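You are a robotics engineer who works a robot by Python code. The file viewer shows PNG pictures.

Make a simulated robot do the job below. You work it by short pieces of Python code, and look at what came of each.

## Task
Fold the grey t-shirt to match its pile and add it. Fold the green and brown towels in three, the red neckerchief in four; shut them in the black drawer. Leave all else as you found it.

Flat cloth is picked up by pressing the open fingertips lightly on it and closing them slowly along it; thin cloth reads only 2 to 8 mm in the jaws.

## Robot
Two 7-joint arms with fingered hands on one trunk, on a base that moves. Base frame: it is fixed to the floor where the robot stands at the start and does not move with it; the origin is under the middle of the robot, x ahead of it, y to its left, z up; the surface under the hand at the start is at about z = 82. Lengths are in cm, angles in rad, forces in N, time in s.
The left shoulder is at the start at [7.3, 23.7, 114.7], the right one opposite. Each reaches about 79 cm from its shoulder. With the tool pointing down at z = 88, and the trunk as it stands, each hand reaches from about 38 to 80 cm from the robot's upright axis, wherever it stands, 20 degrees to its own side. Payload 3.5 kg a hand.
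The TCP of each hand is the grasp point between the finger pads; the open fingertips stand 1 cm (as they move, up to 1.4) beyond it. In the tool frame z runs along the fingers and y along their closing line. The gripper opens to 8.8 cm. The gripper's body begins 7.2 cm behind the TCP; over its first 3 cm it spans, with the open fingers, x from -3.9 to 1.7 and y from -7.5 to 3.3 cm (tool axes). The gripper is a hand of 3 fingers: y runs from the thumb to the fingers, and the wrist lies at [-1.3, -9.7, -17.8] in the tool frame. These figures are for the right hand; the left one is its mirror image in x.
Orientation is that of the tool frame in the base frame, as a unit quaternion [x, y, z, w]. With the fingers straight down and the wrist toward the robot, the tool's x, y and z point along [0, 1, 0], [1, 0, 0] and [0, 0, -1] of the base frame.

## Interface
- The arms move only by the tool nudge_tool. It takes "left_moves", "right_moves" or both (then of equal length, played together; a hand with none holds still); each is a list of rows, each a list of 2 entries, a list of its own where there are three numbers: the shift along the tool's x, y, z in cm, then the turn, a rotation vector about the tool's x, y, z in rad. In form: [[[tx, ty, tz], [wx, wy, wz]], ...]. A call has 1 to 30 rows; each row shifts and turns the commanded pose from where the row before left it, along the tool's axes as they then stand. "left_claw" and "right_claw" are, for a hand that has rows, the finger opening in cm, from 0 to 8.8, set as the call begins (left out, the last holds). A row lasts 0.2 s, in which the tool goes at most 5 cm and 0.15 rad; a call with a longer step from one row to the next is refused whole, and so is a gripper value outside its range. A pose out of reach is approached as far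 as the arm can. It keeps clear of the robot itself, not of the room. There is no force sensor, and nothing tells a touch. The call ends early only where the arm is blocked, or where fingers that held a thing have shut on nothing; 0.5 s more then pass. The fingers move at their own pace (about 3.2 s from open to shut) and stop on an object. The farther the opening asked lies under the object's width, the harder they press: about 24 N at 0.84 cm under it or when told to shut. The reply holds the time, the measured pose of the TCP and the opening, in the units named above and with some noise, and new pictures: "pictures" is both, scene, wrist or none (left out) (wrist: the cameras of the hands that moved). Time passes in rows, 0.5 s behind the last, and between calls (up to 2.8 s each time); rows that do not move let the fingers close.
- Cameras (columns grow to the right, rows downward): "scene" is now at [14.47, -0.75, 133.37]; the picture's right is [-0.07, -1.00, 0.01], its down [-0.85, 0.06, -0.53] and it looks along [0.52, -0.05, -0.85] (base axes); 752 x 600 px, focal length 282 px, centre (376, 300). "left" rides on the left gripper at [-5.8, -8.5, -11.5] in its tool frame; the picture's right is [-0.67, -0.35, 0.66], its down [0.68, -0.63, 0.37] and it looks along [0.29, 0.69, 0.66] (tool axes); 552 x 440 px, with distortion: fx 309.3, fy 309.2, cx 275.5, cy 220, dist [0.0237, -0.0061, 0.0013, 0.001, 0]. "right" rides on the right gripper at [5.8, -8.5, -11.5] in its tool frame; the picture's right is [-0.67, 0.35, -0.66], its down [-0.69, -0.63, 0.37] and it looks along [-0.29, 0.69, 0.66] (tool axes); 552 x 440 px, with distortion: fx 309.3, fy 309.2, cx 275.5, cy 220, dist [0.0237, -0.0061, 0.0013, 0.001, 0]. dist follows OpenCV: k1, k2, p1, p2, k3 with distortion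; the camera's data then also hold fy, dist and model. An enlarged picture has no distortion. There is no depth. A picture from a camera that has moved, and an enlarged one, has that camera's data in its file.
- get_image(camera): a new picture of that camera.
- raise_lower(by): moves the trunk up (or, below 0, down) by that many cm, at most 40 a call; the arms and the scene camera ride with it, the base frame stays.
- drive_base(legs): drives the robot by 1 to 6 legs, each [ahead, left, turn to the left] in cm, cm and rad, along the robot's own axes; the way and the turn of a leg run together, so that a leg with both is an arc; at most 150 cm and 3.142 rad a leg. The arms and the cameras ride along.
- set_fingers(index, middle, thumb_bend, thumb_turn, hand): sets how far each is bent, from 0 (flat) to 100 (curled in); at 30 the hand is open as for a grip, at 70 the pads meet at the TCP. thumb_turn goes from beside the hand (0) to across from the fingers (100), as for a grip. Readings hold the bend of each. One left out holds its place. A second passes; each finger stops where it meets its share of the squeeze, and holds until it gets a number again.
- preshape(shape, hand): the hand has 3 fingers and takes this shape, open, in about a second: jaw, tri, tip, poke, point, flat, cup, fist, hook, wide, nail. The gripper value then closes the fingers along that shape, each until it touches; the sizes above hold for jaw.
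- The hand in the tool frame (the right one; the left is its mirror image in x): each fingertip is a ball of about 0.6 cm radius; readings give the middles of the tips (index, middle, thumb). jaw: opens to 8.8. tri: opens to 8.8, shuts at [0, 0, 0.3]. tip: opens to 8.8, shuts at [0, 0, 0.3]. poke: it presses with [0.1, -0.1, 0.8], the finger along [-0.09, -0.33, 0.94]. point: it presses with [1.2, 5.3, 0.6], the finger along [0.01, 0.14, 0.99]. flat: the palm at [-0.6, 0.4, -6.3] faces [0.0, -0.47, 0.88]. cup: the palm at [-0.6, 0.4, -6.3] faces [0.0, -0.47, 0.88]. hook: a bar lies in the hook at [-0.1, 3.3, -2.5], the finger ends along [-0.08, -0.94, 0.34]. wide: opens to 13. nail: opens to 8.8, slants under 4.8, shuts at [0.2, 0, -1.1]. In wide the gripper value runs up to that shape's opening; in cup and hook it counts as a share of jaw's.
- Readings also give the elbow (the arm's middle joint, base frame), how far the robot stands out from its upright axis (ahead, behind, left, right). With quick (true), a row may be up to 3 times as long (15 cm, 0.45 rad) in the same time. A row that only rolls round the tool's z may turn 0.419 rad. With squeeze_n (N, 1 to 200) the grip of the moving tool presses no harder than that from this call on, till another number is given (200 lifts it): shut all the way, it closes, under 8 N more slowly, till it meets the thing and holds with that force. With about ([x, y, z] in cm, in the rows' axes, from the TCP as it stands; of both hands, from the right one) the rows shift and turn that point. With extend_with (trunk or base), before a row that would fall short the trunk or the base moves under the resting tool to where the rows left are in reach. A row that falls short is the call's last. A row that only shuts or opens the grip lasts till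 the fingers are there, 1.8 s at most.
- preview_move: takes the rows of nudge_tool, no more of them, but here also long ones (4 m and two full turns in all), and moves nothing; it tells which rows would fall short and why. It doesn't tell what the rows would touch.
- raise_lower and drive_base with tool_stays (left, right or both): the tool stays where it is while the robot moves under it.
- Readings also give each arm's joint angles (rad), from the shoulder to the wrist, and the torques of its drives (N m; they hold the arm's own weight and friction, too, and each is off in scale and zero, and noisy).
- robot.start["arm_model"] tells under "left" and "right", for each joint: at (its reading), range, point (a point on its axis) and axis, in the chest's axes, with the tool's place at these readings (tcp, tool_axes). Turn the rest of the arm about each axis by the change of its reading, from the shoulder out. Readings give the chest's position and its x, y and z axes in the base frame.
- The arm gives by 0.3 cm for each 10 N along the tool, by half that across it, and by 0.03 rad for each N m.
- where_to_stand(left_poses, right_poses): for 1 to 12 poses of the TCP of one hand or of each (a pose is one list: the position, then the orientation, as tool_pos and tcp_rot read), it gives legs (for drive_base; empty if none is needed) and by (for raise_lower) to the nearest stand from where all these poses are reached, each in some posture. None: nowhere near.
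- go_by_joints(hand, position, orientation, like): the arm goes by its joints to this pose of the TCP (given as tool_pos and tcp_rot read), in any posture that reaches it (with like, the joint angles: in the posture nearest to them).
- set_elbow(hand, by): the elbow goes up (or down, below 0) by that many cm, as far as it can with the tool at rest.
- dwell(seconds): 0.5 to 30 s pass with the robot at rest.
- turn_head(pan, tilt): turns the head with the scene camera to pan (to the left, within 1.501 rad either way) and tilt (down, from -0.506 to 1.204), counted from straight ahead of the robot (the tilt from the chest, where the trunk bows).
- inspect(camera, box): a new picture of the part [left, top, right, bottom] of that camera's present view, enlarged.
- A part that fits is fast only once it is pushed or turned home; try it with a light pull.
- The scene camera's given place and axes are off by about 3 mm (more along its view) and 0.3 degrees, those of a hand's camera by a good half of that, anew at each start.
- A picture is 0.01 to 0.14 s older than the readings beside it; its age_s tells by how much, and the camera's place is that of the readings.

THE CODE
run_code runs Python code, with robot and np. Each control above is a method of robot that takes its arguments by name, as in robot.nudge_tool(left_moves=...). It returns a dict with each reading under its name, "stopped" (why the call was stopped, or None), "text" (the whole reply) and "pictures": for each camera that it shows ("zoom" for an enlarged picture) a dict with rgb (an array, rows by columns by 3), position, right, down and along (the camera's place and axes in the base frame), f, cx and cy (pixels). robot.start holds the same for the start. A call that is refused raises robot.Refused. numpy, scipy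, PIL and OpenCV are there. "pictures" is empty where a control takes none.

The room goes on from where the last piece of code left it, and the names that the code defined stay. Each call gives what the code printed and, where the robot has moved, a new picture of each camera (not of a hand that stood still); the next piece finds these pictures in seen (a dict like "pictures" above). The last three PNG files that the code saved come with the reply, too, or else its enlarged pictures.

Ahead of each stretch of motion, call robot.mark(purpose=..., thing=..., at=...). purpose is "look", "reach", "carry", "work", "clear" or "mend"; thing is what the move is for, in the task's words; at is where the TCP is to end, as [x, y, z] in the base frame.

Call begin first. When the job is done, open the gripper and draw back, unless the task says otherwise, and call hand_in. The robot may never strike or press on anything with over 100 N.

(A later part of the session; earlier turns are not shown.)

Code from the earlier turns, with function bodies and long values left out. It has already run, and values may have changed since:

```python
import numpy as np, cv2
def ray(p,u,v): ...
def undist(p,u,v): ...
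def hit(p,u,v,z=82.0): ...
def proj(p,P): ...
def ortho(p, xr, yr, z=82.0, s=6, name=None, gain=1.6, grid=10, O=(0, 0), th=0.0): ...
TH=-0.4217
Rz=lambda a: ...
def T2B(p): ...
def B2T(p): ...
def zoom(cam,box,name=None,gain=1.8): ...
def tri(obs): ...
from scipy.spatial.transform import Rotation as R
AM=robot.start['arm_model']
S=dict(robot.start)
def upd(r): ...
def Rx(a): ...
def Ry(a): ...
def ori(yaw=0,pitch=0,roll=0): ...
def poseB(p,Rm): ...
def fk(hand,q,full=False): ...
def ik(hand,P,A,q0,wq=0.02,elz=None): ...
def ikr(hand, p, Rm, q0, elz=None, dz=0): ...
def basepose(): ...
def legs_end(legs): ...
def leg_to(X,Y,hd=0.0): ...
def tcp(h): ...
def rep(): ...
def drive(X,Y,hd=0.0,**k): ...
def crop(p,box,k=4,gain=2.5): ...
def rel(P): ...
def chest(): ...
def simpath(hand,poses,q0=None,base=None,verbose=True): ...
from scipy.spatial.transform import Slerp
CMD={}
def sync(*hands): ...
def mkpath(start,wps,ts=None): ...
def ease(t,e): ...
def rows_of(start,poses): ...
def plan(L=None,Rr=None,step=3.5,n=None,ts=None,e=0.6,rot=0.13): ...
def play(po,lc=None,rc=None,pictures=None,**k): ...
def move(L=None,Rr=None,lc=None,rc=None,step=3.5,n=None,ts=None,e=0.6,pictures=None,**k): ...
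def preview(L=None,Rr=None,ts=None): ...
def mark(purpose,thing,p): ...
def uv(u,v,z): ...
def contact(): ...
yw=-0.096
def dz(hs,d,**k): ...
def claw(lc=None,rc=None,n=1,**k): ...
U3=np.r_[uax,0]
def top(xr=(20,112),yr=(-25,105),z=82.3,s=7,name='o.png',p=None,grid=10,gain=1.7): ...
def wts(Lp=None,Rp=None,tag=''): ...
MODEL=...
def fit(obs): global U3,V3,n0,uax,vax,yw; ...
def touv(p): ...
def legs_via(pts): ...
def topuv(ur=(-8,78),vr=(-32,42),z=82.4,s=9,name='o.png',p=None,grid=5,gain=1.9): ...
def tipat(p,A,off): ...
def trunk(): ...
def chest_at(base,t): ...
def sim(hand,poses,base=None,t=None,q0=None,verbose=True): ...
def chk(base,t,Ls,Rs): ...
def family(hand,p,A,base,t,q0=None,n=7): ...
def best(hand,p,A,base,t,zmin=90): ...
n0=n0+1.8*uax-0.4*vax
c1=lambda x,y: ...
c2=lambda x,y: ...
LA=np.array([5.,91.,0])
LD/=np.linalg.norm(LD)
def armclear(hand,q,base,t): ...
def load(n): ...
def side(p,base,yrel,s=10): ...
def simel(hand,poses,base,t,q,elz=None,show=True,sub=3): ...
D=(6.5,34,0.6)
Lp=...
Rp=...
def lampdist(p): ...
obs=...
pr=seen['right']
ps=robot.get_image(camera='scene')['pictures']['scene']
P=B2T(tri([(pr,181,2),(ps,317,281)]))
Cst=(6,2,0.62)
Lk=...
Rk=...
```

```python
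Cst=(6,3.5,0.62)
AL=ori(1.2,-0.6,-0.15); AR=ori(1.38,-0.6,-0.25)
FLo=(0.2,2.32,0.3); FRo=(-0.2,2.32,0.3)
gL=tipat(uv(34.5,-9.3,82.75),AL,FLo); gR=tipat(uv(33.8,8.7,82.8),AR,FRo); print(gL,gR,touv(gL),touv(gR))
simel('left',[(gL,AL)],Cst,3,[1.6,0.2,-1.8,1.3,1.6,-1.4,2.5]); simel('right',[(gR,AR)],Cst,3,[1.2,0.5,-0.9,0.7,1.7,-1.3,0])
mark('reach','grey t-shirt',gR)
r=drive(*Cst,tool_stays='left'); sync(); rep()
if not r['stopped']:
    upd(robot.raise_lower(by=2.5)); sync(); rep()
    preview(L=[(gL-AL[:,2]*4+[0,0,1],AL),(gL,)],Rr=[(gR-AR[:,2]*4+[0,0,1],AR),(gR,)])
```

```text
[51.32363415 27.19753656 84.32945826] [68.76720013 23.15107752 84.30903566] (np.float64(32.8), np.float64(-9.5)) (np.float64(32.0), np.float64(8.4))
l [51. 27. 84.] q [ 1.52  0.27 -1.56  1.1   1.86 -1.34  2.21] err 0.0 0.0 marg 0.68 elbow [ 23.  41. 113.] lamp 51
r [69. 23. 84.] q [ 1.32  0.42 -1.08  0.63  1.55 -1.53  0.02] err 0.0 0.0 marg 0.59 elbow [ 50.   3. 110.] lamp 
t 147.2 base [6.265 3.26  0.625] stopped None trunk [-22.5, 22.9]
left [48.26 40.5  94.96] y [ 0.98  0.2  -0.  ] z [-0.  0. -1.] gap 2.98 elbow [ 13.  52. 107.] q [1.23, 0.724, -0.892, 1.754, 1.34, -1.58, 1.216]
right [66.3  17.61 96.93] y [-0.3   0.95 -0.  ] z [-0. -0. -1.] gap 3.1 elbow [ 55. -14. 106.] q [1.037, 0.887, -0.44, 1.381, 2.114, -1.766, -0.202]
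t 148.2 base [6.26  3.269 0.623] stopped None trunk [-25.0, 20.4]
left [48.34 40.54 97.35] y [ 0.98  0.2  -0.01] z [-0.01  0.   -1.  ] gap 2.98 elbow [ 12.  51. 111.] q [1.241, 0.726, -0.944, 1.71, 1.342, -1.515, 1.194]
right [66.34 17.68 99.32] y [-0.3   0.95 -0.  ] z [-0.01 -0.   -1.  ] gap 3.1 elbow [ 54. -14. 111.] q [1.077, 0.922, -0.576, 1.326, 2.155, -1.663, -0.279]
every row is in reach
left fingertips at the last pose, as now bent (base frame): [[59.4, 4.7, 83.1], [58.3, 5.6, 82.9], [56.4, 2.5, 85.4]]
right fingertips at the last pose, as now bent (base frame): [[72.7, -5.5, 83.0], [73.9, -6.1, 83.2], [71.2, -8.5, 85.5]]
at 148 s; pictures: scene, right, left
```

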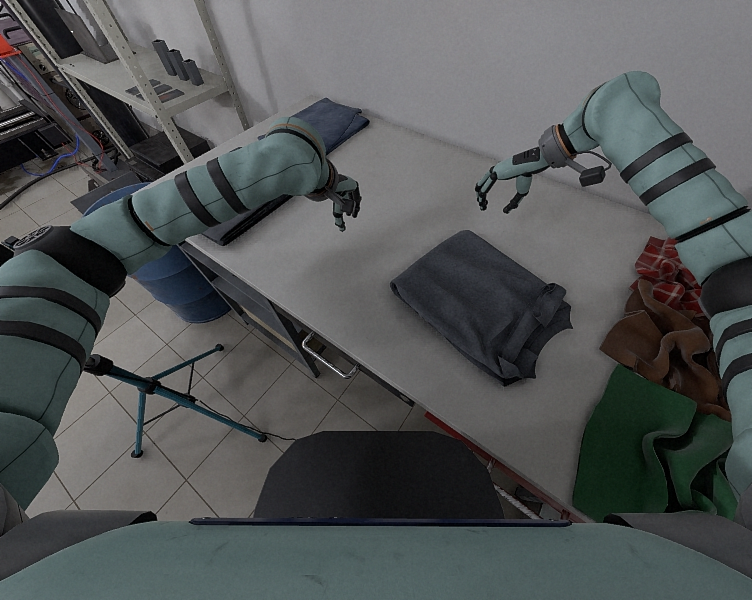

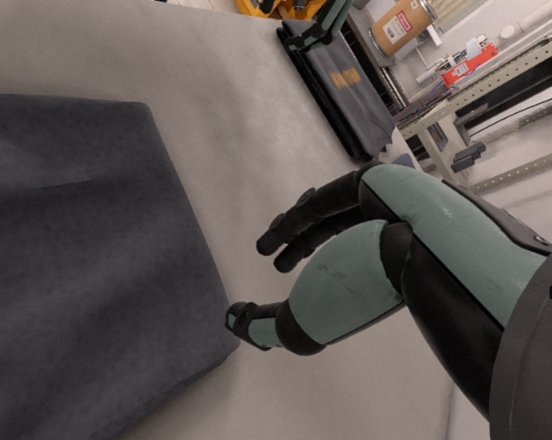

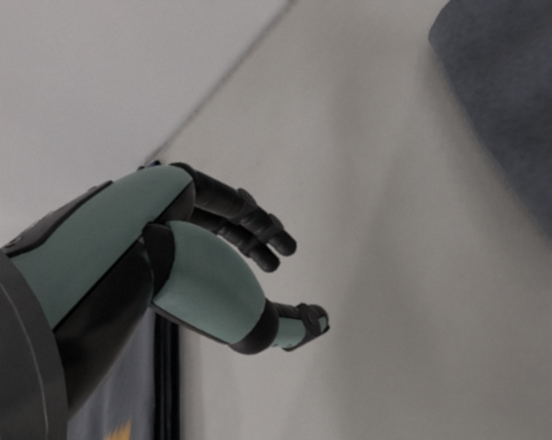

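```python
ps=seen['scene']; print('feet',[B2T(hit(ps,u,v,1)).round(1) for u,v in[(261,438),(219,347),(137,454)]])
move(L=[(gL-AL[:,2]*6+[0,1,1.5],ori(1.0,-0.45,-0.1)),(gL-AL[:,2]*3,AL)],Rr=[(gR-AR[:,2]*6+[0,0,2],ori(1.5,-0.45,-0.2)),(gR-AR[:,2]*3,AR)],lc=3.4,rc=3.4,step=3)
rep()
for h,nm in(('left','a.png'),('right','b.png')):
    p=robot.get_image(camera=h)['pictures'][h]; v0=-9.3 if h=='left' else 8.7
    ortho(p,(v0-10,v0+10),(24,44),th=TH+yw,O=T2B(np.r_[n0,0])[:2],z=84,s=22,grid=2,name=nm,gain=2.2)
```

```text
feet [array([-1.7, 58.8,  1. ]), array([ 14.8, 108.2,   1. ]), array([-36.4,  96.9,   1. ])]
t 151.7 base [6.26  3.269 0.623] stopped None trunk [-25.0, 20.4]
left [51.36 28.95 86.92] y [ 0.3   0.77 -0.56] z [-0.07 -0.57 -0.82] gap 3.29 elbow [ 21.  42. 108.] q [1.307, 0.302, -1.094, 1.194, 1.651, -1.756, 2.288]
right [68.26 24.94 86.88] y [ 0.16  0.81 -0.56] z [ 0.14 -0.58 -0.8 ] gap 3.38 elbow [ 50.   3. 111.] q [1.36, 0.403, -1.012, 0.677, 1.538, -1.637, 0.106]
at 152 s; pictures: scene, right, left, a.png, b.png
```

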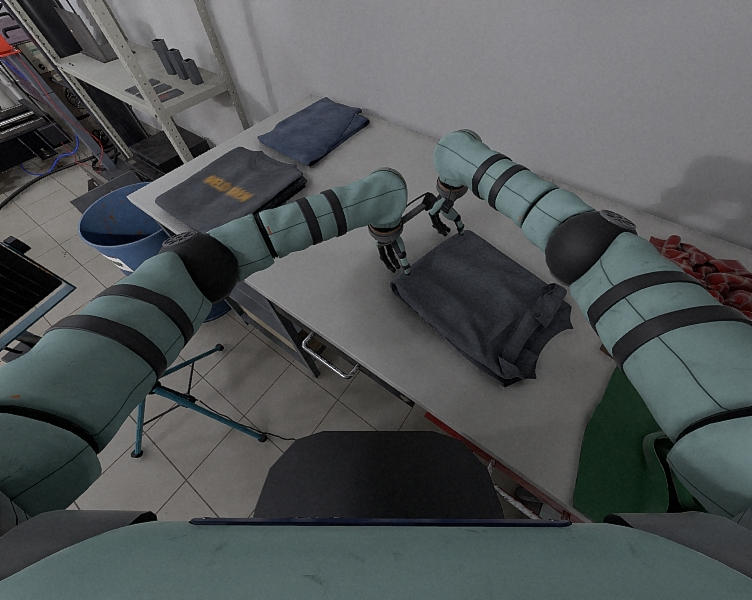

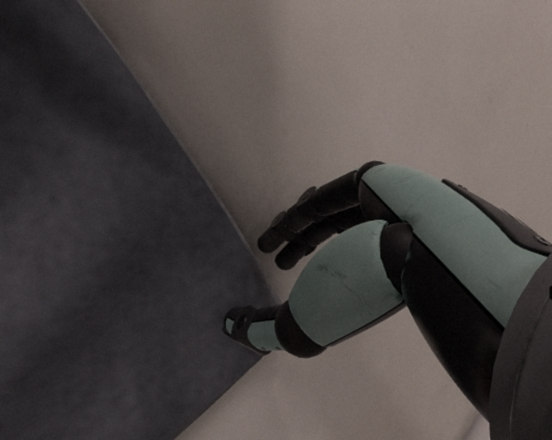

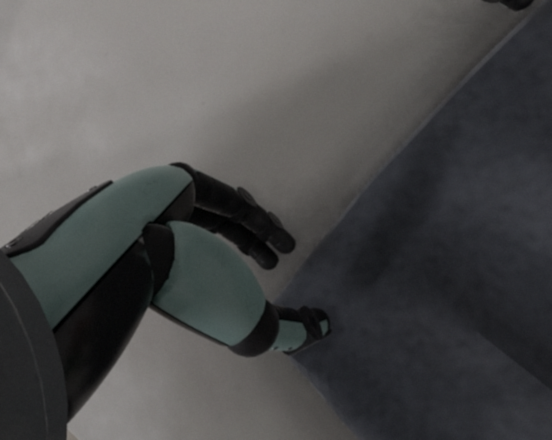

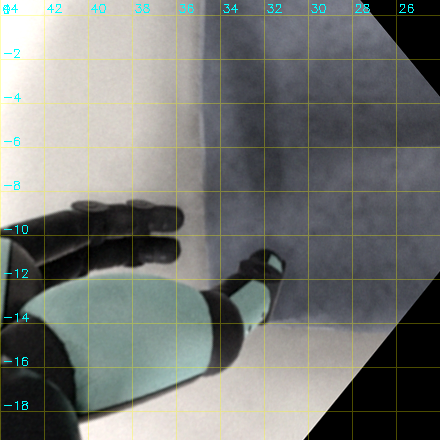

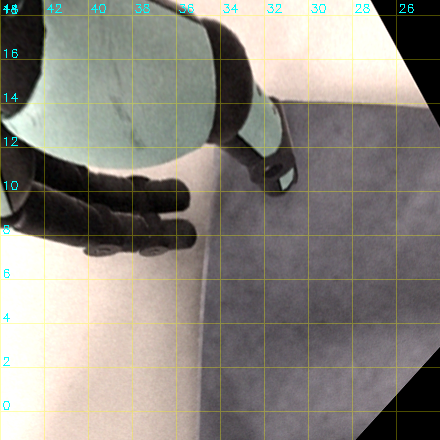

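```python
gR=gR+0.4*U3
move(L=[(gL+0.5*U3+[0,0,0.5],),(gL,)],Rr=[(gR+0.5*U3+[0,0,0.5],),(gR,)],step=1.3); contact()
mark('carry','grey t-shirt',uv(31,9,95))
claw(0,0); contact()
zoom('right',[150,160,350,380],'a.png',2.5); zoom('left',[200,170,400,390],'b.png',2.5)
move(L=[(uv(32,-9.5,91),ori(1.18,-0.35,-0.12))],Rr=[(uv(31.6,8.5,91),ori(1.38,-0.35,-0.2))],step=2); contact()
zoom('scene',[370,200,590,400],'c.png',2.5)
```

```text
left dz [-0.17  0.08  0.11] z 84.44 gap 3.29 tips [[-0.43, 2.3, 0.35], [0.87, 2.28, 0.34], [-0.04, -2.47, 0.29]] tq [16.52, 0.62, 5.61, 0.9, 0.01, 0.05, -0.05]
right dz [-0.1   0.01  0.17] z 84.48 gap 3.38 tips [[0.42, 2.28, 0.39], [-0.99, 2.3, 0.32], [0.0, -2.39, 0.22]] tq [21.55, 2.97, 5.08, 0.84, 0.13, 0.1, -0.06]
left dz [-0.11  0.06  0.14] z 84.47 gap 0.0 tips [[-0.48, 0.2, 0.23], [1.04, 0.41, 0.42], [0.06, -1.3, 0.44]] tq [16.83, 0.95, 5.37, 0.89, 0.05, -0.15, -0.05]
right dz [-0.09  0.04  0.17] z 84.48 gap 0.0 tips [[0.62, 0.12, 0.3], [-0.76, 0.21, 0.36], [-0.01, -1.03, 0.4]] tq [19.75, 2.91, 4.62, 0.83, 0.01, 0.14, -0.07]
left dz [-0.11  0.01  0.15] z 91.15 gap 0.0 tips [[-0.5, 0.28, 0.42], [1.04, 0.41, 0.42], [0.06, -1.3, 0.44]] tq [16.97, 2.02, 6.2, 0.55, -0.13, -0.22, 0.0]
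right dz [-0.06 -0.    0.15] z 91.15 gap 0.0 tips [[0.62, 0.12, 0.3], [-0.72, 0.26, 0.35], [0.11, -0.96, 0.37]] tq [20.79, 3.78, 7.59, 0.98, -0.09, 0.31, -0.07]
at 158 s; pictures: scene, right, left, a.png, b.png, c.png
```

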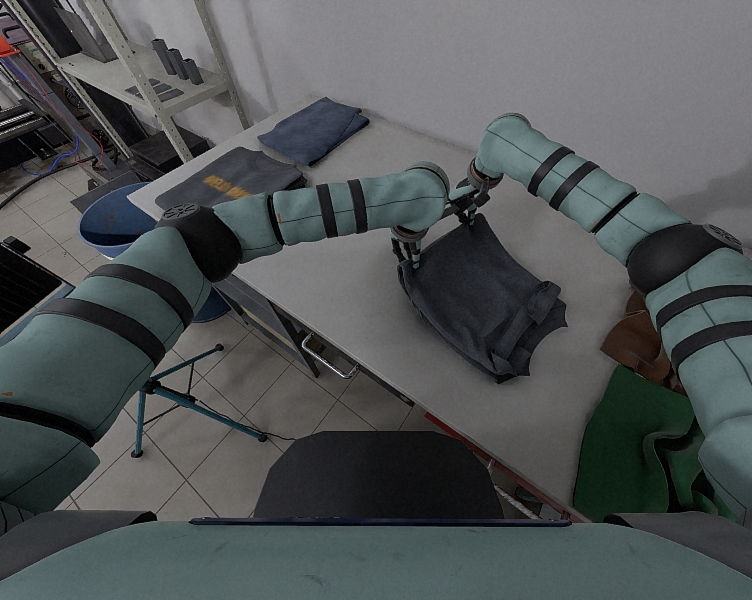

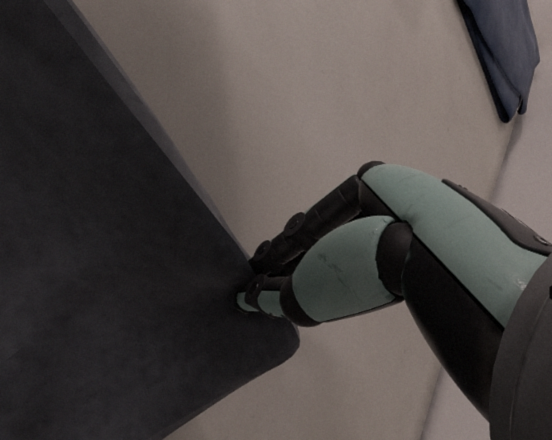

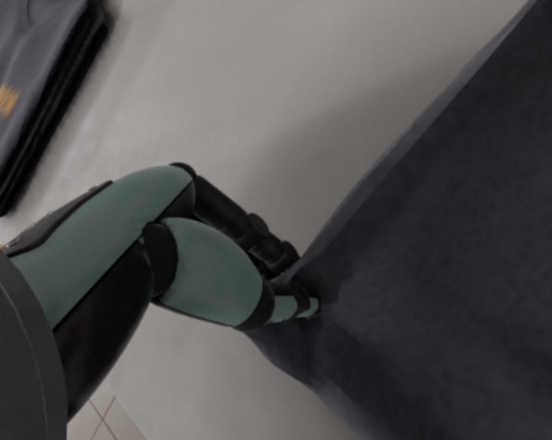

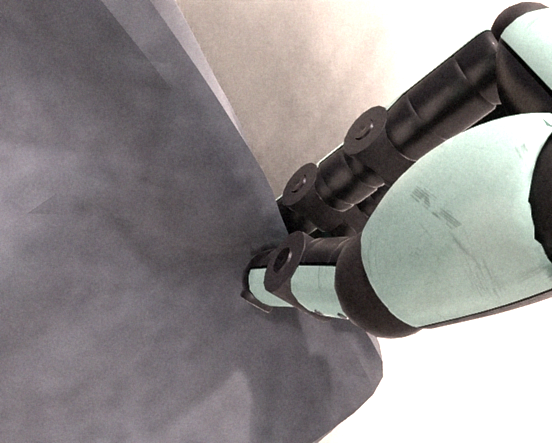

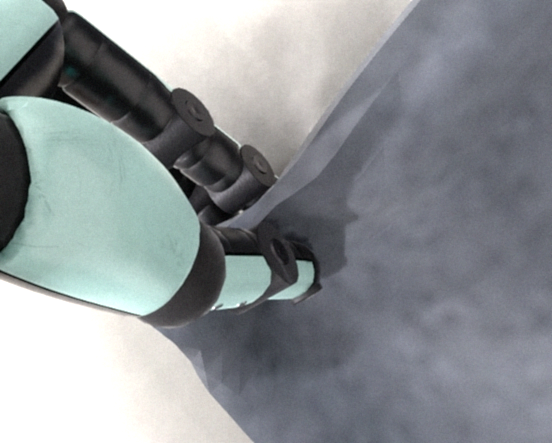

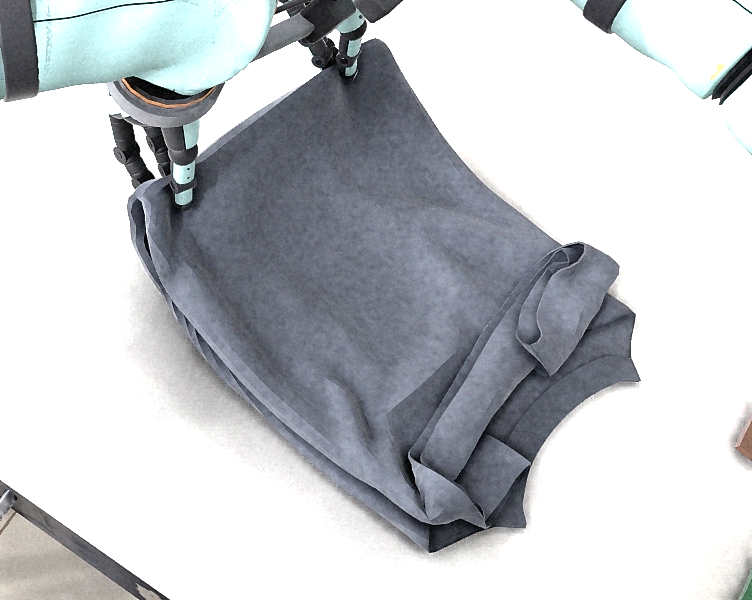

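```python
SEP=np.linalg.norm(CMD['left'][0]-CMD['right'][0]); print(SEP)
def pair(c,psi,sep=None):
    d=np.array([np.sin(psi),-np.cos(psi),0])*(sep or SEP)/2
    return np.array(c,float)-d,np.array(c,float)+d
c0_=(CMD['left'][0]+CMD['right'][0])/2
W=[((c0_[0]-0.5,c0_[1]-2,105),1.385,(1.12,0.0,-0.08),(1.35,0.0,-0.15)),((c0_[0]-0.5,c0_[1]-1,124.5),1.25,(0.98,0.45,0),(1.25,0.45,-0.1))]
def W2(W):
    return [(pair(c,psi)[0],ori(*l)) for c,psi,l,r_ in W],[(pair(c,psi)[1],ori(*r_)) for c,psi,l,r_ in W]
Lw,Rw=W2(W); preview(L=Lw,Rr=Rw)
mark('carry','grey t-shirt',[37,76,88.5])
move(L=Lw,Rr=Rw,step=2.5); rep()
zoom('scene',[300,0,620,330],'c.png',2.5)
```

```text
18.004443895883036
every row is in reach
left fingertips at the last pose, as now bent (base frame): [[57.7, 3.2, 124.4], [56.9, 4.5, 124.4], [56.2, 2.9, 123.7]]
right fingertips at the last pose, as now bent (base frame): [[70.1, -8.3, 124.4], [71.1, -9.1, 124.4], [69.9, -9.4, 123.9]]
t 163.1 base [6.26  3.269 0.623] stopped None trunk [-25.0, 20.4]
left [ 50.71  26.39 124.67] y [0.5  0.75 0.44] z [ 0.24  0.37 -0.9 ] gap 0.0 elbow [ 21.  35. 137.] q [2.307, 0.405, -1.428, 1.499, 1.995, -2.314, 2.649]
right [ 67.85  20.67 124.68] y [0.28 0.86 0.44] z [ 0.23  0.38 -0.9 ] gap 0.0 elbow [ 55. -17. 120.] q [1.34, 1.138, -0.489, 1.625, 1.74, -1.319, 0.482]
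at 163 s; pictures: scene, right, left, c.png
```

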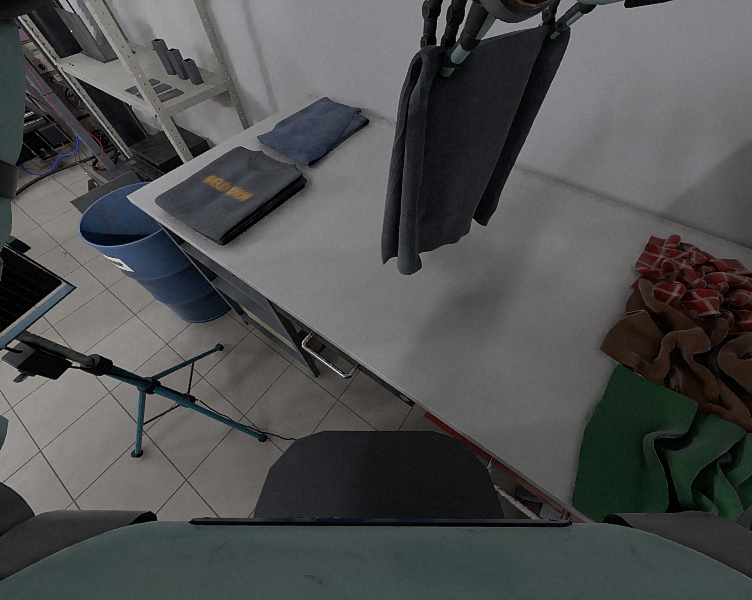

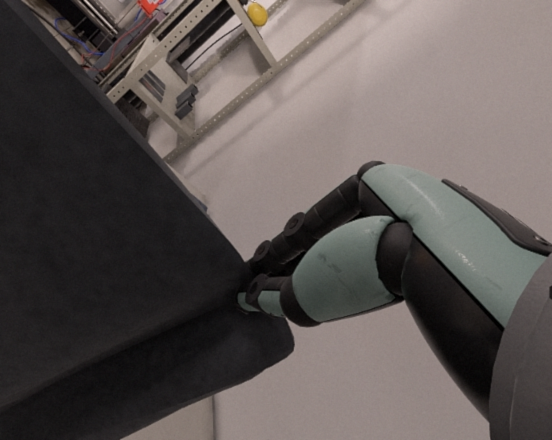

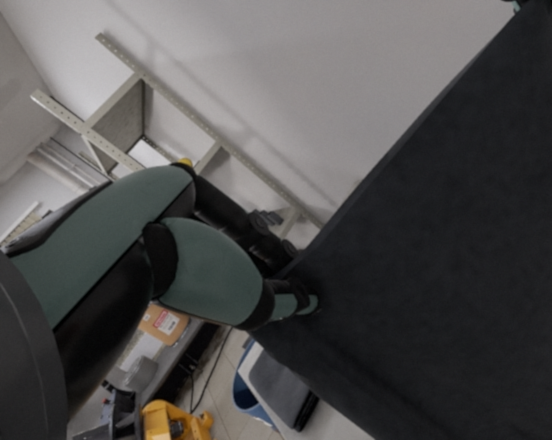

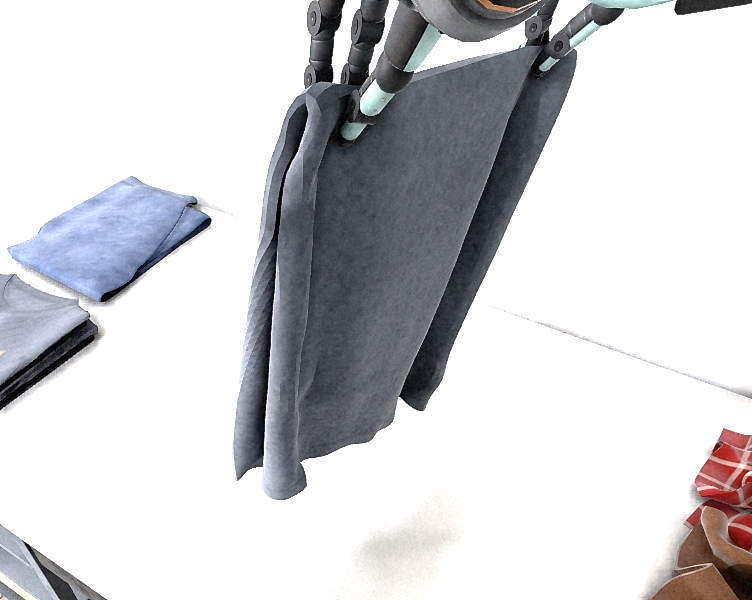

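```python
W=[((59,37,125),0.7,(0.68,0.6,0),(0.9,0.6,0)),((57,52,125),0.05,(0.33,0.7,0),(0.5,0.7,0))]
Lw,Rw=W2(W); preview(L=Lw,Rr=Rw)
move(L=Lw,Rr=Rw,step=3); rep()
r=drive(6.3,33.3,0.625); sync(); rep()
print(r['stopped'])
```

```text
every row is in reach
left fingertips at the last pose, as now bent (base frame): [[76.9, 32.0, 125.1], [77.2, 33.6, 125.1], [75.8, 32.6, 124.1]]
right fingertips at the last pose, as now bent (base frame): [[70.0, 16.4, 125.0], [70.3, 15.1, 125.0], [69.3, 15.7, 124.2]]
t 168.8 base [6.26  3.269 0.623] stopped None trunk [-25.0, 20.4]
left [ 56.36  61.02 125.14] y [0.72 0.24 0.65] z [ 0.61  0.21 -0.76] gap 0.0 elbow [ 10.  53. 125.] q [1.689, 0.981, -1.134, 1.21, 1.232, -0.663, 0.78]
right [ 57.26  42.99 125.19] y [0.67 0.37 0.65] z [ 0.57  0.31 -0.76] gap 0.0 elbow [ 48.   7. 121.] q [1.7, 0.354, -0.846, 1.363, 0.789, -1.894, 1.74]
t 176.6 base [ 6.488 32.569  0.619] stopped None trunk [-25.1, 20.3]
left [ 56.48  91.01 125.15] y [0.72 0.25 0.65] z [ 0.61  0.21 -0.76] gap 0.0 elbow [ 10.  83. 125.] q [1.689, 0.981, -1.134, 1.21, 1.234, -0.663, 0.78]
right [ 57.36  72.97 125.16] y [0.67 0.37 0.65] z [ 0.57  0.31 -0.76] gap 0.0 elbow [ 48.  37. 121.] q [1.7, 0.354, -0.846, 1.367, 0.789, -1.897, 1.74]
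None
at 177 s; pictures: scene, right, left
```

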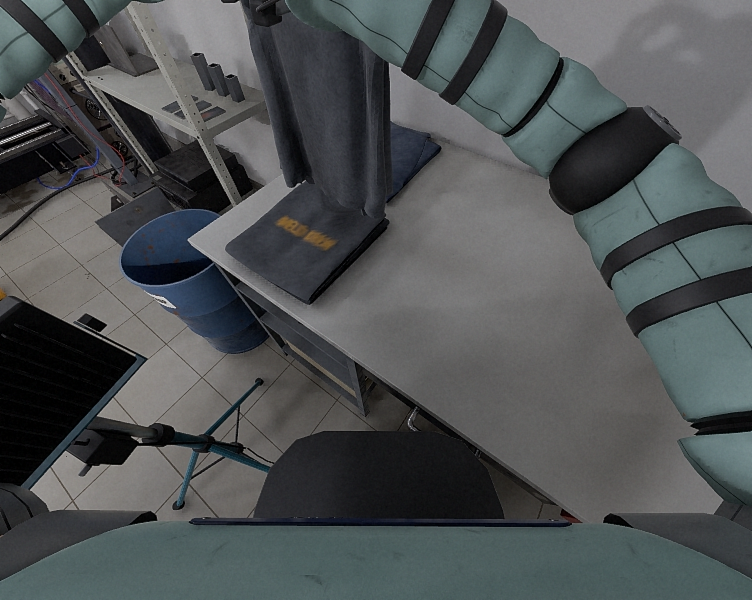

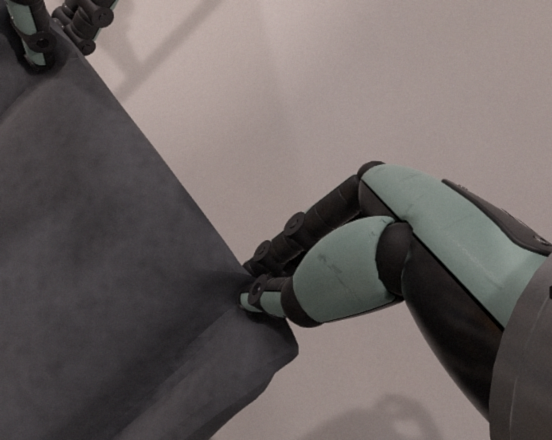

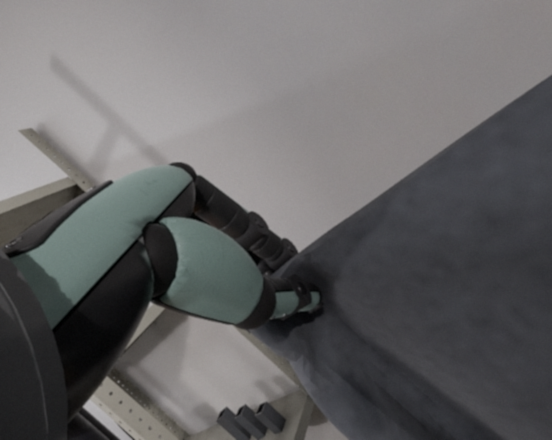

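```python
ps=seen['scene']
ortho(ps,(25,75),(62,108),th=TH,z=85.5,s=12,grid=5,name='a.png',gain=1.8)
zz=zoom('scene',[220,90,440,266],'b.png',2.6)
def onX(p,u,v,X):
    u,v=undist(p,u,v); d=B2T(ray(p,u,v)); o=B2T(p['position']); return o+d*(X-o[0])/d[0]
for X in (55,57,59): print(X,onX(ps,290,187,X).round(1),onX(ps,372,217,X).round(1),onX(ps,340,205,X).round(1))
for x in (63,65,66.5):
    Lw,Rw=W2([((x,86.1,121.5),0.047,(0.45,1.0,0),(0.65,0.95,0))]); print(x); preview(L=Lw,Rr=Rw)
```

```text
55 [55.  95.3 90.2] [55.  69.1 93.9] [55.  78.3 92.7]
57 [57.  98.2 87.8] [57.  70.5 91.7] [57.  80.2 90.4]
59 [ 59.  101.1  85.3] [59.  72.  89.5] [59.  82.2 88.1]
63
every row is in reach
left fingertips at the last pose, as now bent (base frame): [[96.6, 60.6, 121.6], [96.7, 62.2, 121.7], [95.8, 60.9, 120.4]]
right fingertips at the last pose, as now bent (base frame): [[89.6, 45.0, 121.4], [90.1, 43.6, 121.5], [89.1, 44.2, 120.5]]
65
every row is in reach
left fingertips at the last pose, as now bent (base frame): [[98.4, 59.7, 121.6], [98.5, 61.3, 121.7], [97.6, 60.1, 120.4]]
right fingertips at the last pose, as now bent (base frame): [[91.4, 44.2, 121.4], [91.9, 42.8, 121.5], [91.0, 43.4, 120.6]]
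66.5
every row is in reach
left fingertips at the last pose, as now bent (base frame): [[99.8, 59.1, 121.6], [99.9, 60.7, 121.7], [99.0, 59.5, 120.4]]
right fingertips at the last pose, as now bent (base frame): [[92.8, 43.6, 121.4], [93.3, 42.2, 121.5], [92.3, 42.8, 120.5]]
at 178 s; pictures: scene, a.png, b.png
```

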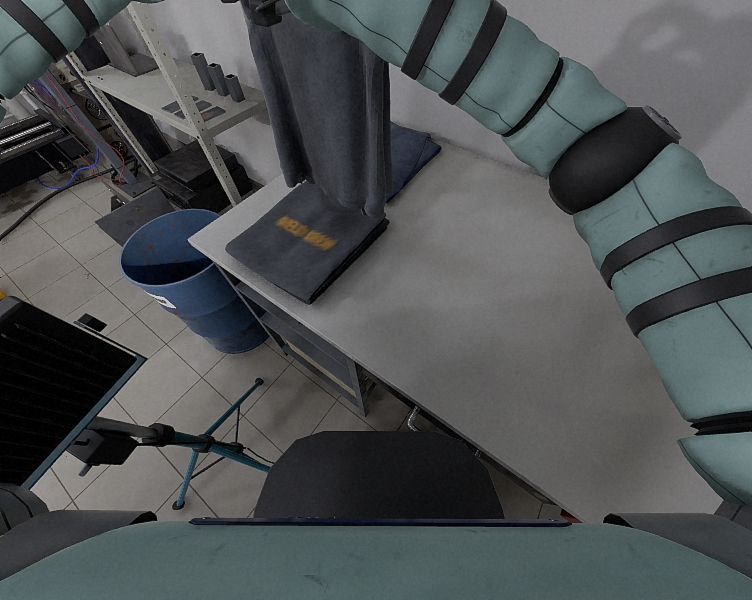

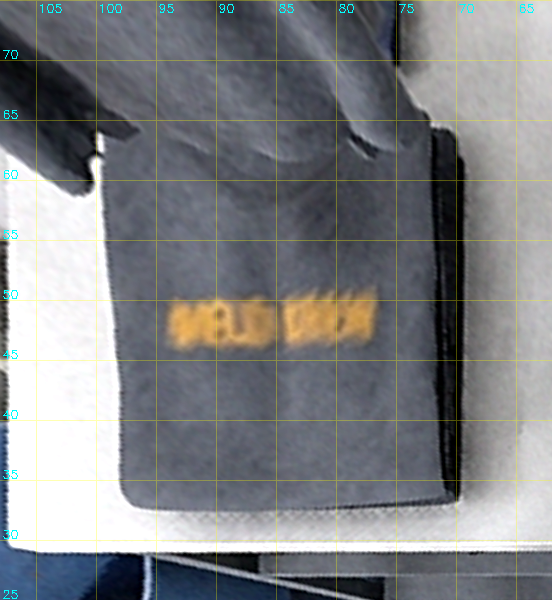

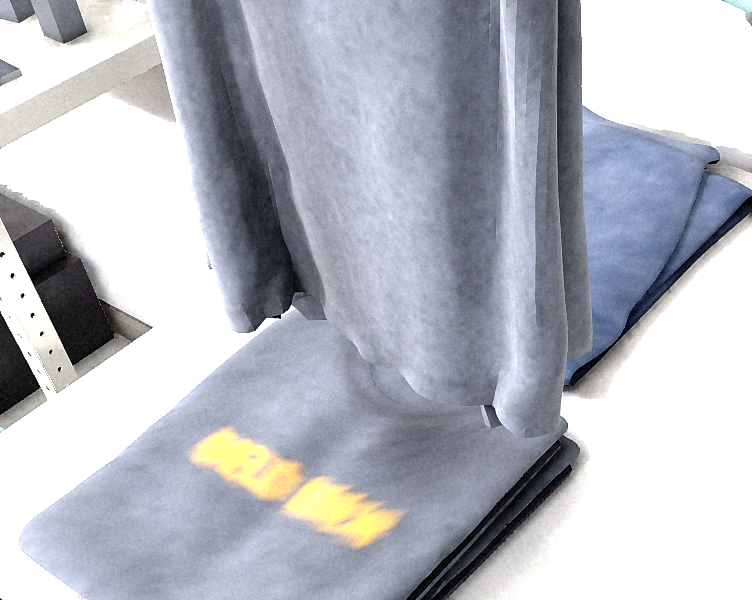

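```python
yc=lambda x:85.2+0.047*(x-50)
W=[((63,yc(63)-0.5,124.5),0.047,(0.42,0.9,0),(0.6,0.88,0)),((66.7,yc(66.7),122),0.047,(0.45,1.0,0),(0.65,0.95,0))]
Lw,Rw=W2(W); move(L=Lw,Rr=Rw,step=1.6,e=0.9)
W=[((64.2,yc(64),118.7),0.047,(0.43,0.93,0),(0.63,0.9,0)),((58.4,yc(58),113),0.047,(0.38,0.75,0),(0.6,0.75,0)),((51.3,yc(51),106),0.047,(0.33,0.5,0),(0.55,0.55,0))]
Lw,Rw=W2(W); preview(L=Lw,Rr=Rw); move(L=Lw,Rr=Rw,step=2.2,e=0.4); rep()
print('lamp',armclear('left',np.array(S['left_joint angles']),basepose(),trunk()))
zz=zoom('scene',[190,60,440,320],'b.png',2.6)
```

```text
every row is in reach
left fingertips at the last pose, as now bent (base frame): [[85.5, 64.5, 105.9], [85.7, 66.1, 105.8], [84.3, 65.0, 105.2]]
right fingertips at the last pose, as now bent (base frame): [[78.6, 49.0, 105.8], [79.0, 47.6, 105.8], [77.9, 48.2, 105.3]]
t 183.7 base [ 6.492 32.56   0.619] stopped None trunk [-25.1, 20.3]
left [ 50.83  94.25 105.97] y [0.83 0.29 0.48] z [ 0.46  0.16 -0.88] gap 0.0 elbow [  6.  85. 118.] q [1.367, 1.07, -1.166, 1.356, 1.115, -0.552, 0.796]
right [ 51.76  76.27 106.03] y [0.73 0.44 0.52] z [ 0.45  0.27 -0.85] gap 0.0 elbow [ 45.  39. 111.] q [1.417, 0.155, -0.97, 1.342, 0.602, -1.838, 1.873]
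lamp 10.49733603384535
at 184 s; pictures: scene, right, left, b.png
```

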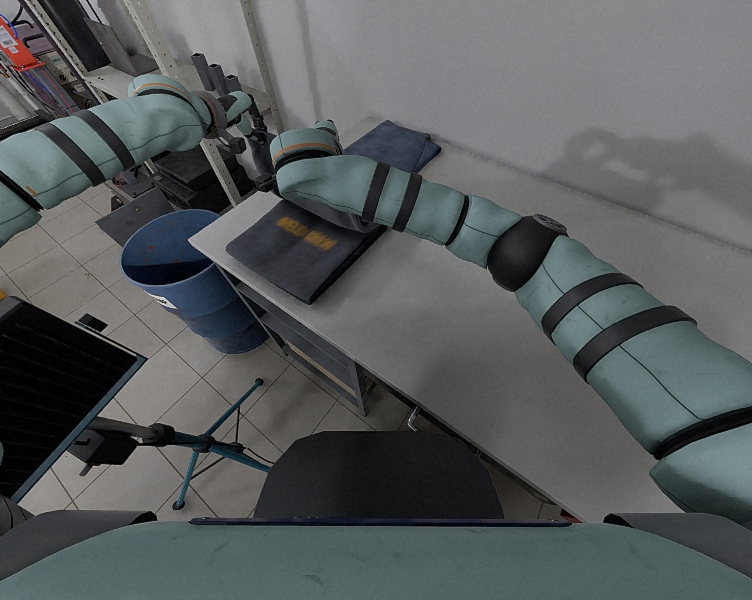

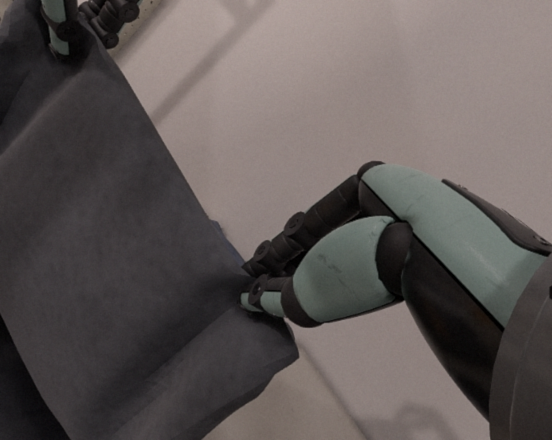

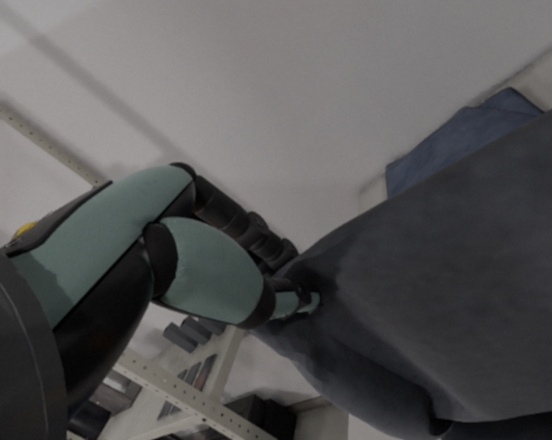

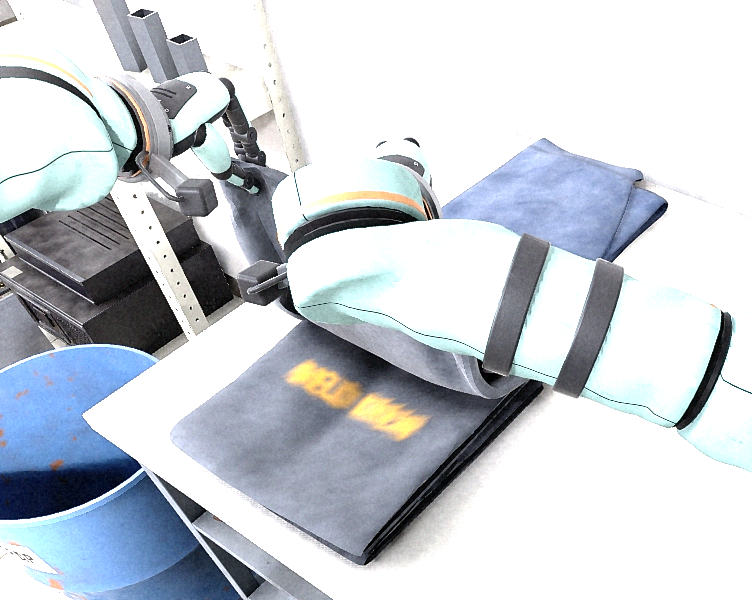

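```python
r=upd(robot.set_elbow(hand='left',by=10)); sync('left'); rep()
lampc=lambda: round(armclear('left',np.array(S['left_joint angles']),basepose(),trunk()),1)
print('lamp',lampc())
W=[((43.5,yc(43.5),98),0.047,(0.3,0.22,0),(0.55,0.35,0))]
Wf=[((37.5,yc(37),91.5),0.047,(0.3,0.05,0),(0.55,0.2,0)),((33.8,yc(34),87.8),0.047,(0.3,0.0,0),(0.55,0.15,0))]
Lw,Rw=W2(W+Wf); preview(L=Lw,Rr=Rw)
simel('left',[CMD['left']]+Lw,basepose(),trunk(),S['left_joint angles'])
```

```text
t 188.1 base [ 6.488 32.569  0.619] stopped None trunk [-25.1, 20.3]
left [ 50.84  94.2  106.04] y [0.83 0.29 0.48] z [ 0.46  0.16 -0.88] gap 0.0 elbow [  8.  83. 128.] q [1.88, 1.061, -2.033, 1.36, 0.518, -0.194, 1.719]
right [ 51.72  76.27 106.06] y [0.73 0.44 0.52] z [ 0.45  0.27 -0.85] gap 0.0 elbow [ 45.  39. 111.] q [1.421, 0.155, -0.967, 1.344, 0.606, -1.845, 1.871]
lamp 20.5
every row is in reach
left fingertips at the last pose, as now bent (base frame): [[69.0, 71.1, 87.4], [69.2, 72.6, 87.4], [67.6, 71.6, 87.4]]
right fingertips at the last pose, as now bent (base frame): [[62.3, 55.5, 87.5], [62.6, 54.0, 87.4], [61.4, 54.6, 87.3]]
l [ 51.  94. 106.] q [ 1.85  1.04 -2.04  1.31  0.51 -0.16  1.71] err 0.0 0.0 marg 0.53 elbow [  9.  82. 128.] lamp 20
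l [43. 94. 98.] q [ 1.77  1.15 -2.03  1.42  1.63 -0.25  0.56] err 0.0 0.0 marg 0.53 elbow [  5.  84. 126.] lamp 17
l [37. 94. 92.] q [ 1.69  1.19 -2.06  1.48  1.73 -0.31  0.45] err 0.0 0.0 marg 0.51 elbow [  4.  85. 124.] lamp 14
l [33. 93. 88.] q [ 1.64  1.23 -2.1   1.52  1.65 -0.26  0.47] err 0.0 0.0 marg 0.46 elbow [  2.  85. 124.] lamp 11
at 188 s; pictures: scene
```

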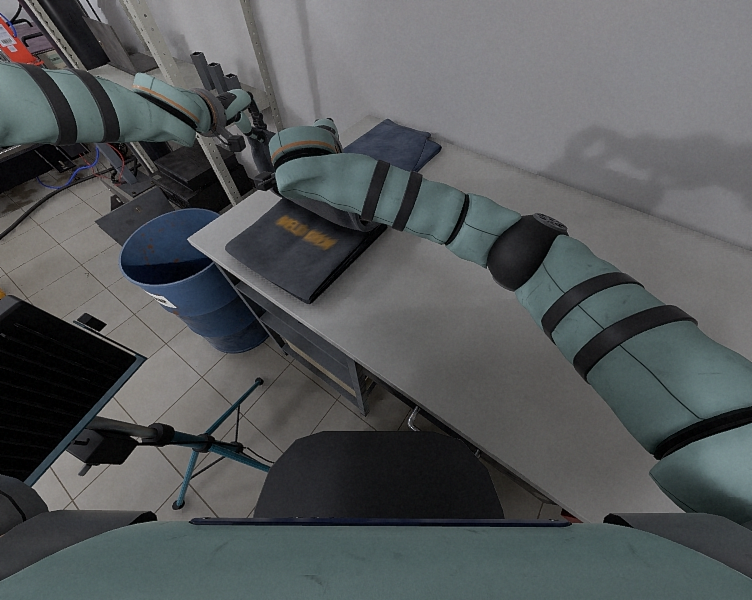

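```python
Lw,Rw=W2(W); move(L=Lw,Rr=Rw,step=2.2,e=0.4); rep(); print('lamp',lampc())
Lw,Rw=W2(Wf); simel('left',[CMD['left']]+Lw,basepose(),trunk(),S['left_joint angles'])
zz=zoom('scene',[190,100,440,320],'b.png',2.6)
```

```text
t 190.8 base [ 6.488 32.569  0.619] stopped None trunk [-25.1, 20.3]
left [43.09 93.89 97.96] y [0.93 0.29 0.21] z [ 0.2   0.06 -0.98] gap 0.0 elbow [  9.  82. 131.] q [2.025, 1.021, -2.461, 1.447, 0.627, 0.01, 1.674]
right [43.99 75.89 97.98] y [0.8  0.49 0.34] z [ 0.3   0.18 -0.94] gap 0.0 elbow [ 41.  40. 106.] q [1.293, -0.009, -0.97, 1.321, 0.668, -1.979, 1.965]
lamp 21.8
l [43. 94. 98.] q [ 1.99  1.01 -2.46  1.41  0.62  0.03  1.67] err 0.0 0.0 marg 0.11 elbow [  9.  82. 130.] lamp 21
l [37. 94. 92.] q [ 1.94  1.02 -2.55  1.46  0.24  0.07  2.01] err 0.0 0.0 marg 0.02 elbow [  8.  82. 129.] lamp 18
l [33. 93. 88.] q [ 1.86  1.08 -2.52  1.51  0.21  0.03  1.98] err 0.0 0.0 marg 0.05 elbow [  7.  83. 127.] lamp 15
at 192 s; pictures: scene, right, left, b.png
```

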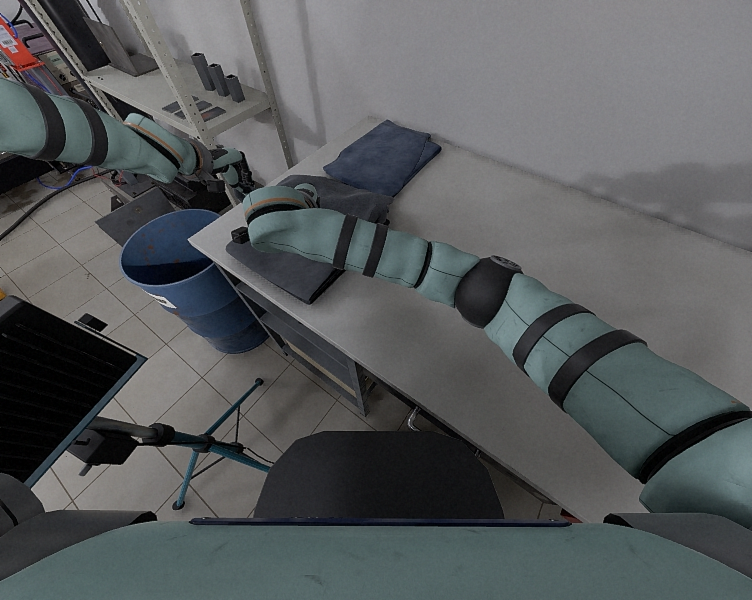

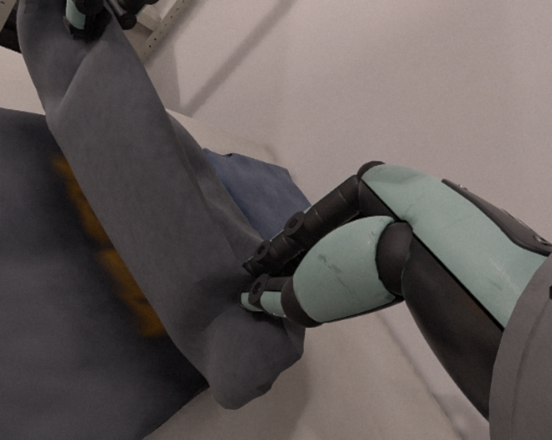

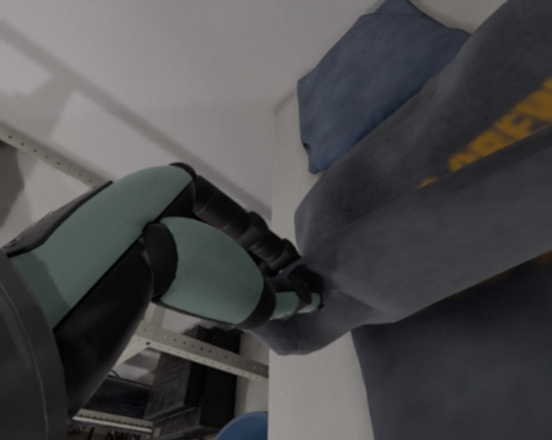

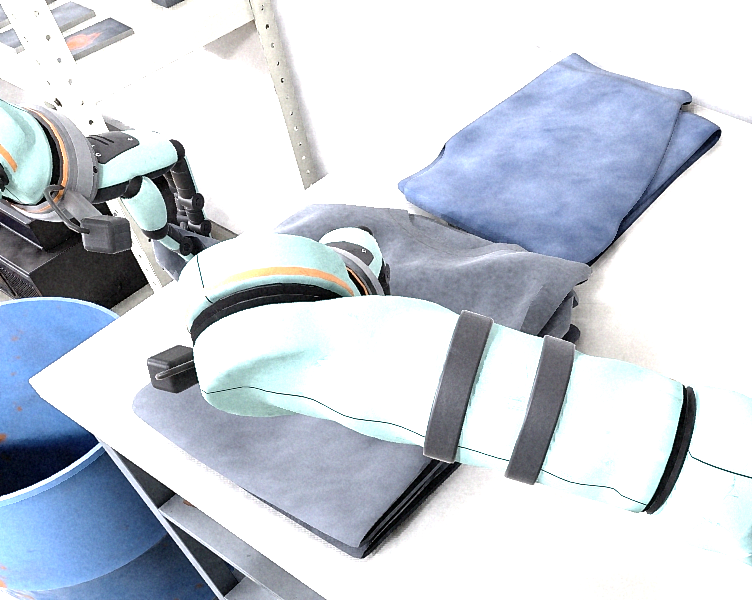

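```python
zz=zoom('scene',[275,160,405,240],'b.png',2.8)
ortho(zz,(45,80),(62,108),th=TH,z=87,s=14,grid=5,name='a.png',gain=2.2)
zoom('left',[280,0,552,300],'c.png',3)
```

```text
at 196 s; pictures: b.png, a.png, c.png
```

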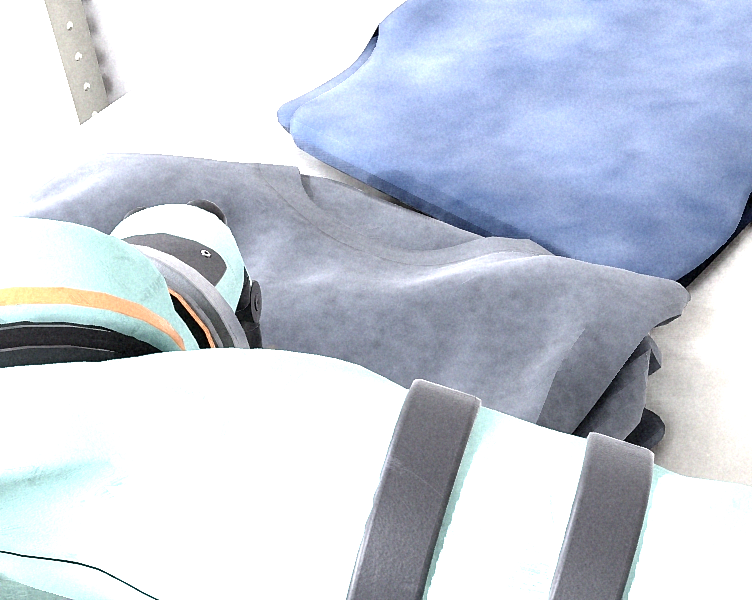

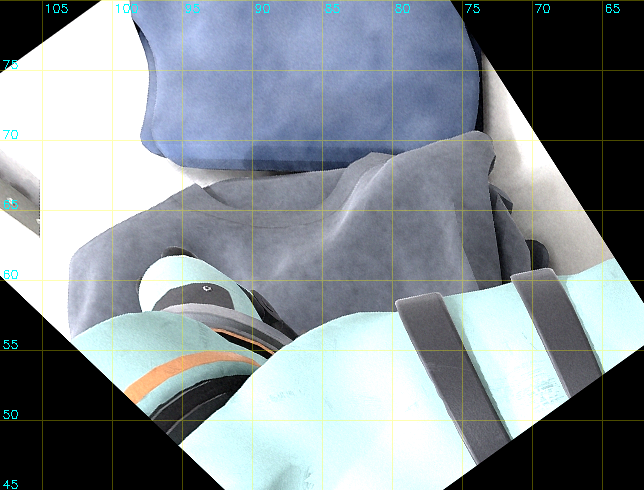

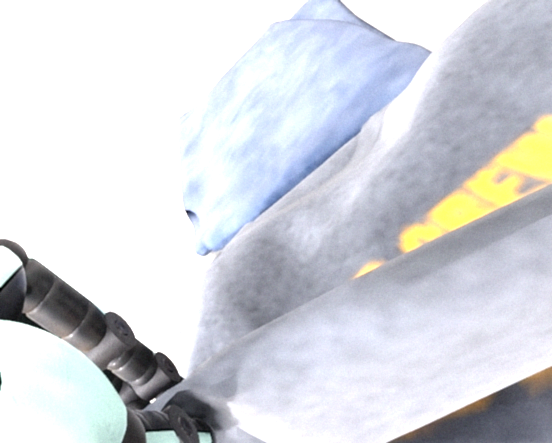

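```python
Wf=[((37.6,yc(37),92.0),0.047,(0.3,0.12,0),(0.55,0.25,0)),((34.2,yc(34),88.2),0.047,(0.3,0.1,0),(0.55,0.25,0))]
Lw,Rw=W2(Wf); preview(L=Lw,Rr=Rw); move(L=Lw,Rr=Rw,step=1.8,e=0.6); rep(); print('lamp',lampc())
zz=zoom('scene',[190,140,420,320],'b.png',2.6)
ortho(zz,(25,75),(62,108),th=TH,z=87.5,s=12,grid=5,name='a.png',gain=2.0)
```

```text
every row is in reach
left fingertips at the last pose, as now bent (base frame): [[69.4, 70.9, 87.9], [69.6, 72.5, 87.9], [68.0, 71.5, 87.7]]
right fingertips at the last pose, as now bent (base frame): [[62.7, 55.3, 87.9], [63.0, 53.8, 87.8], [61.8, 54.5, 87.7]]
t 200.3 base [ 6.492 32.56   0.619] stopped None trunk [-25.1, 20.3]
left [33.72 93.47 88.43] y [0.95 0.29 0.1 ] z [ 0.1   0.03 -1.  ] gap 0.0 elbow [  3.  85. 126.] q [1.77, 1.222, -2.3, 1.607, 0.51, -0.101, 1.588]
right [34.78 75.51 88.22] y [0.83 0.5  0.25] z [ 0.21  0.13 -0.97] gap 0.0 elbow [ 39.  43. 110.] q [1.48, -0.103, -1.468, 1.206, 1.023, -1.873, 2.402]
lamp 12.7
at 200 s; pictures: scene, right, left, b.png, a.png
```

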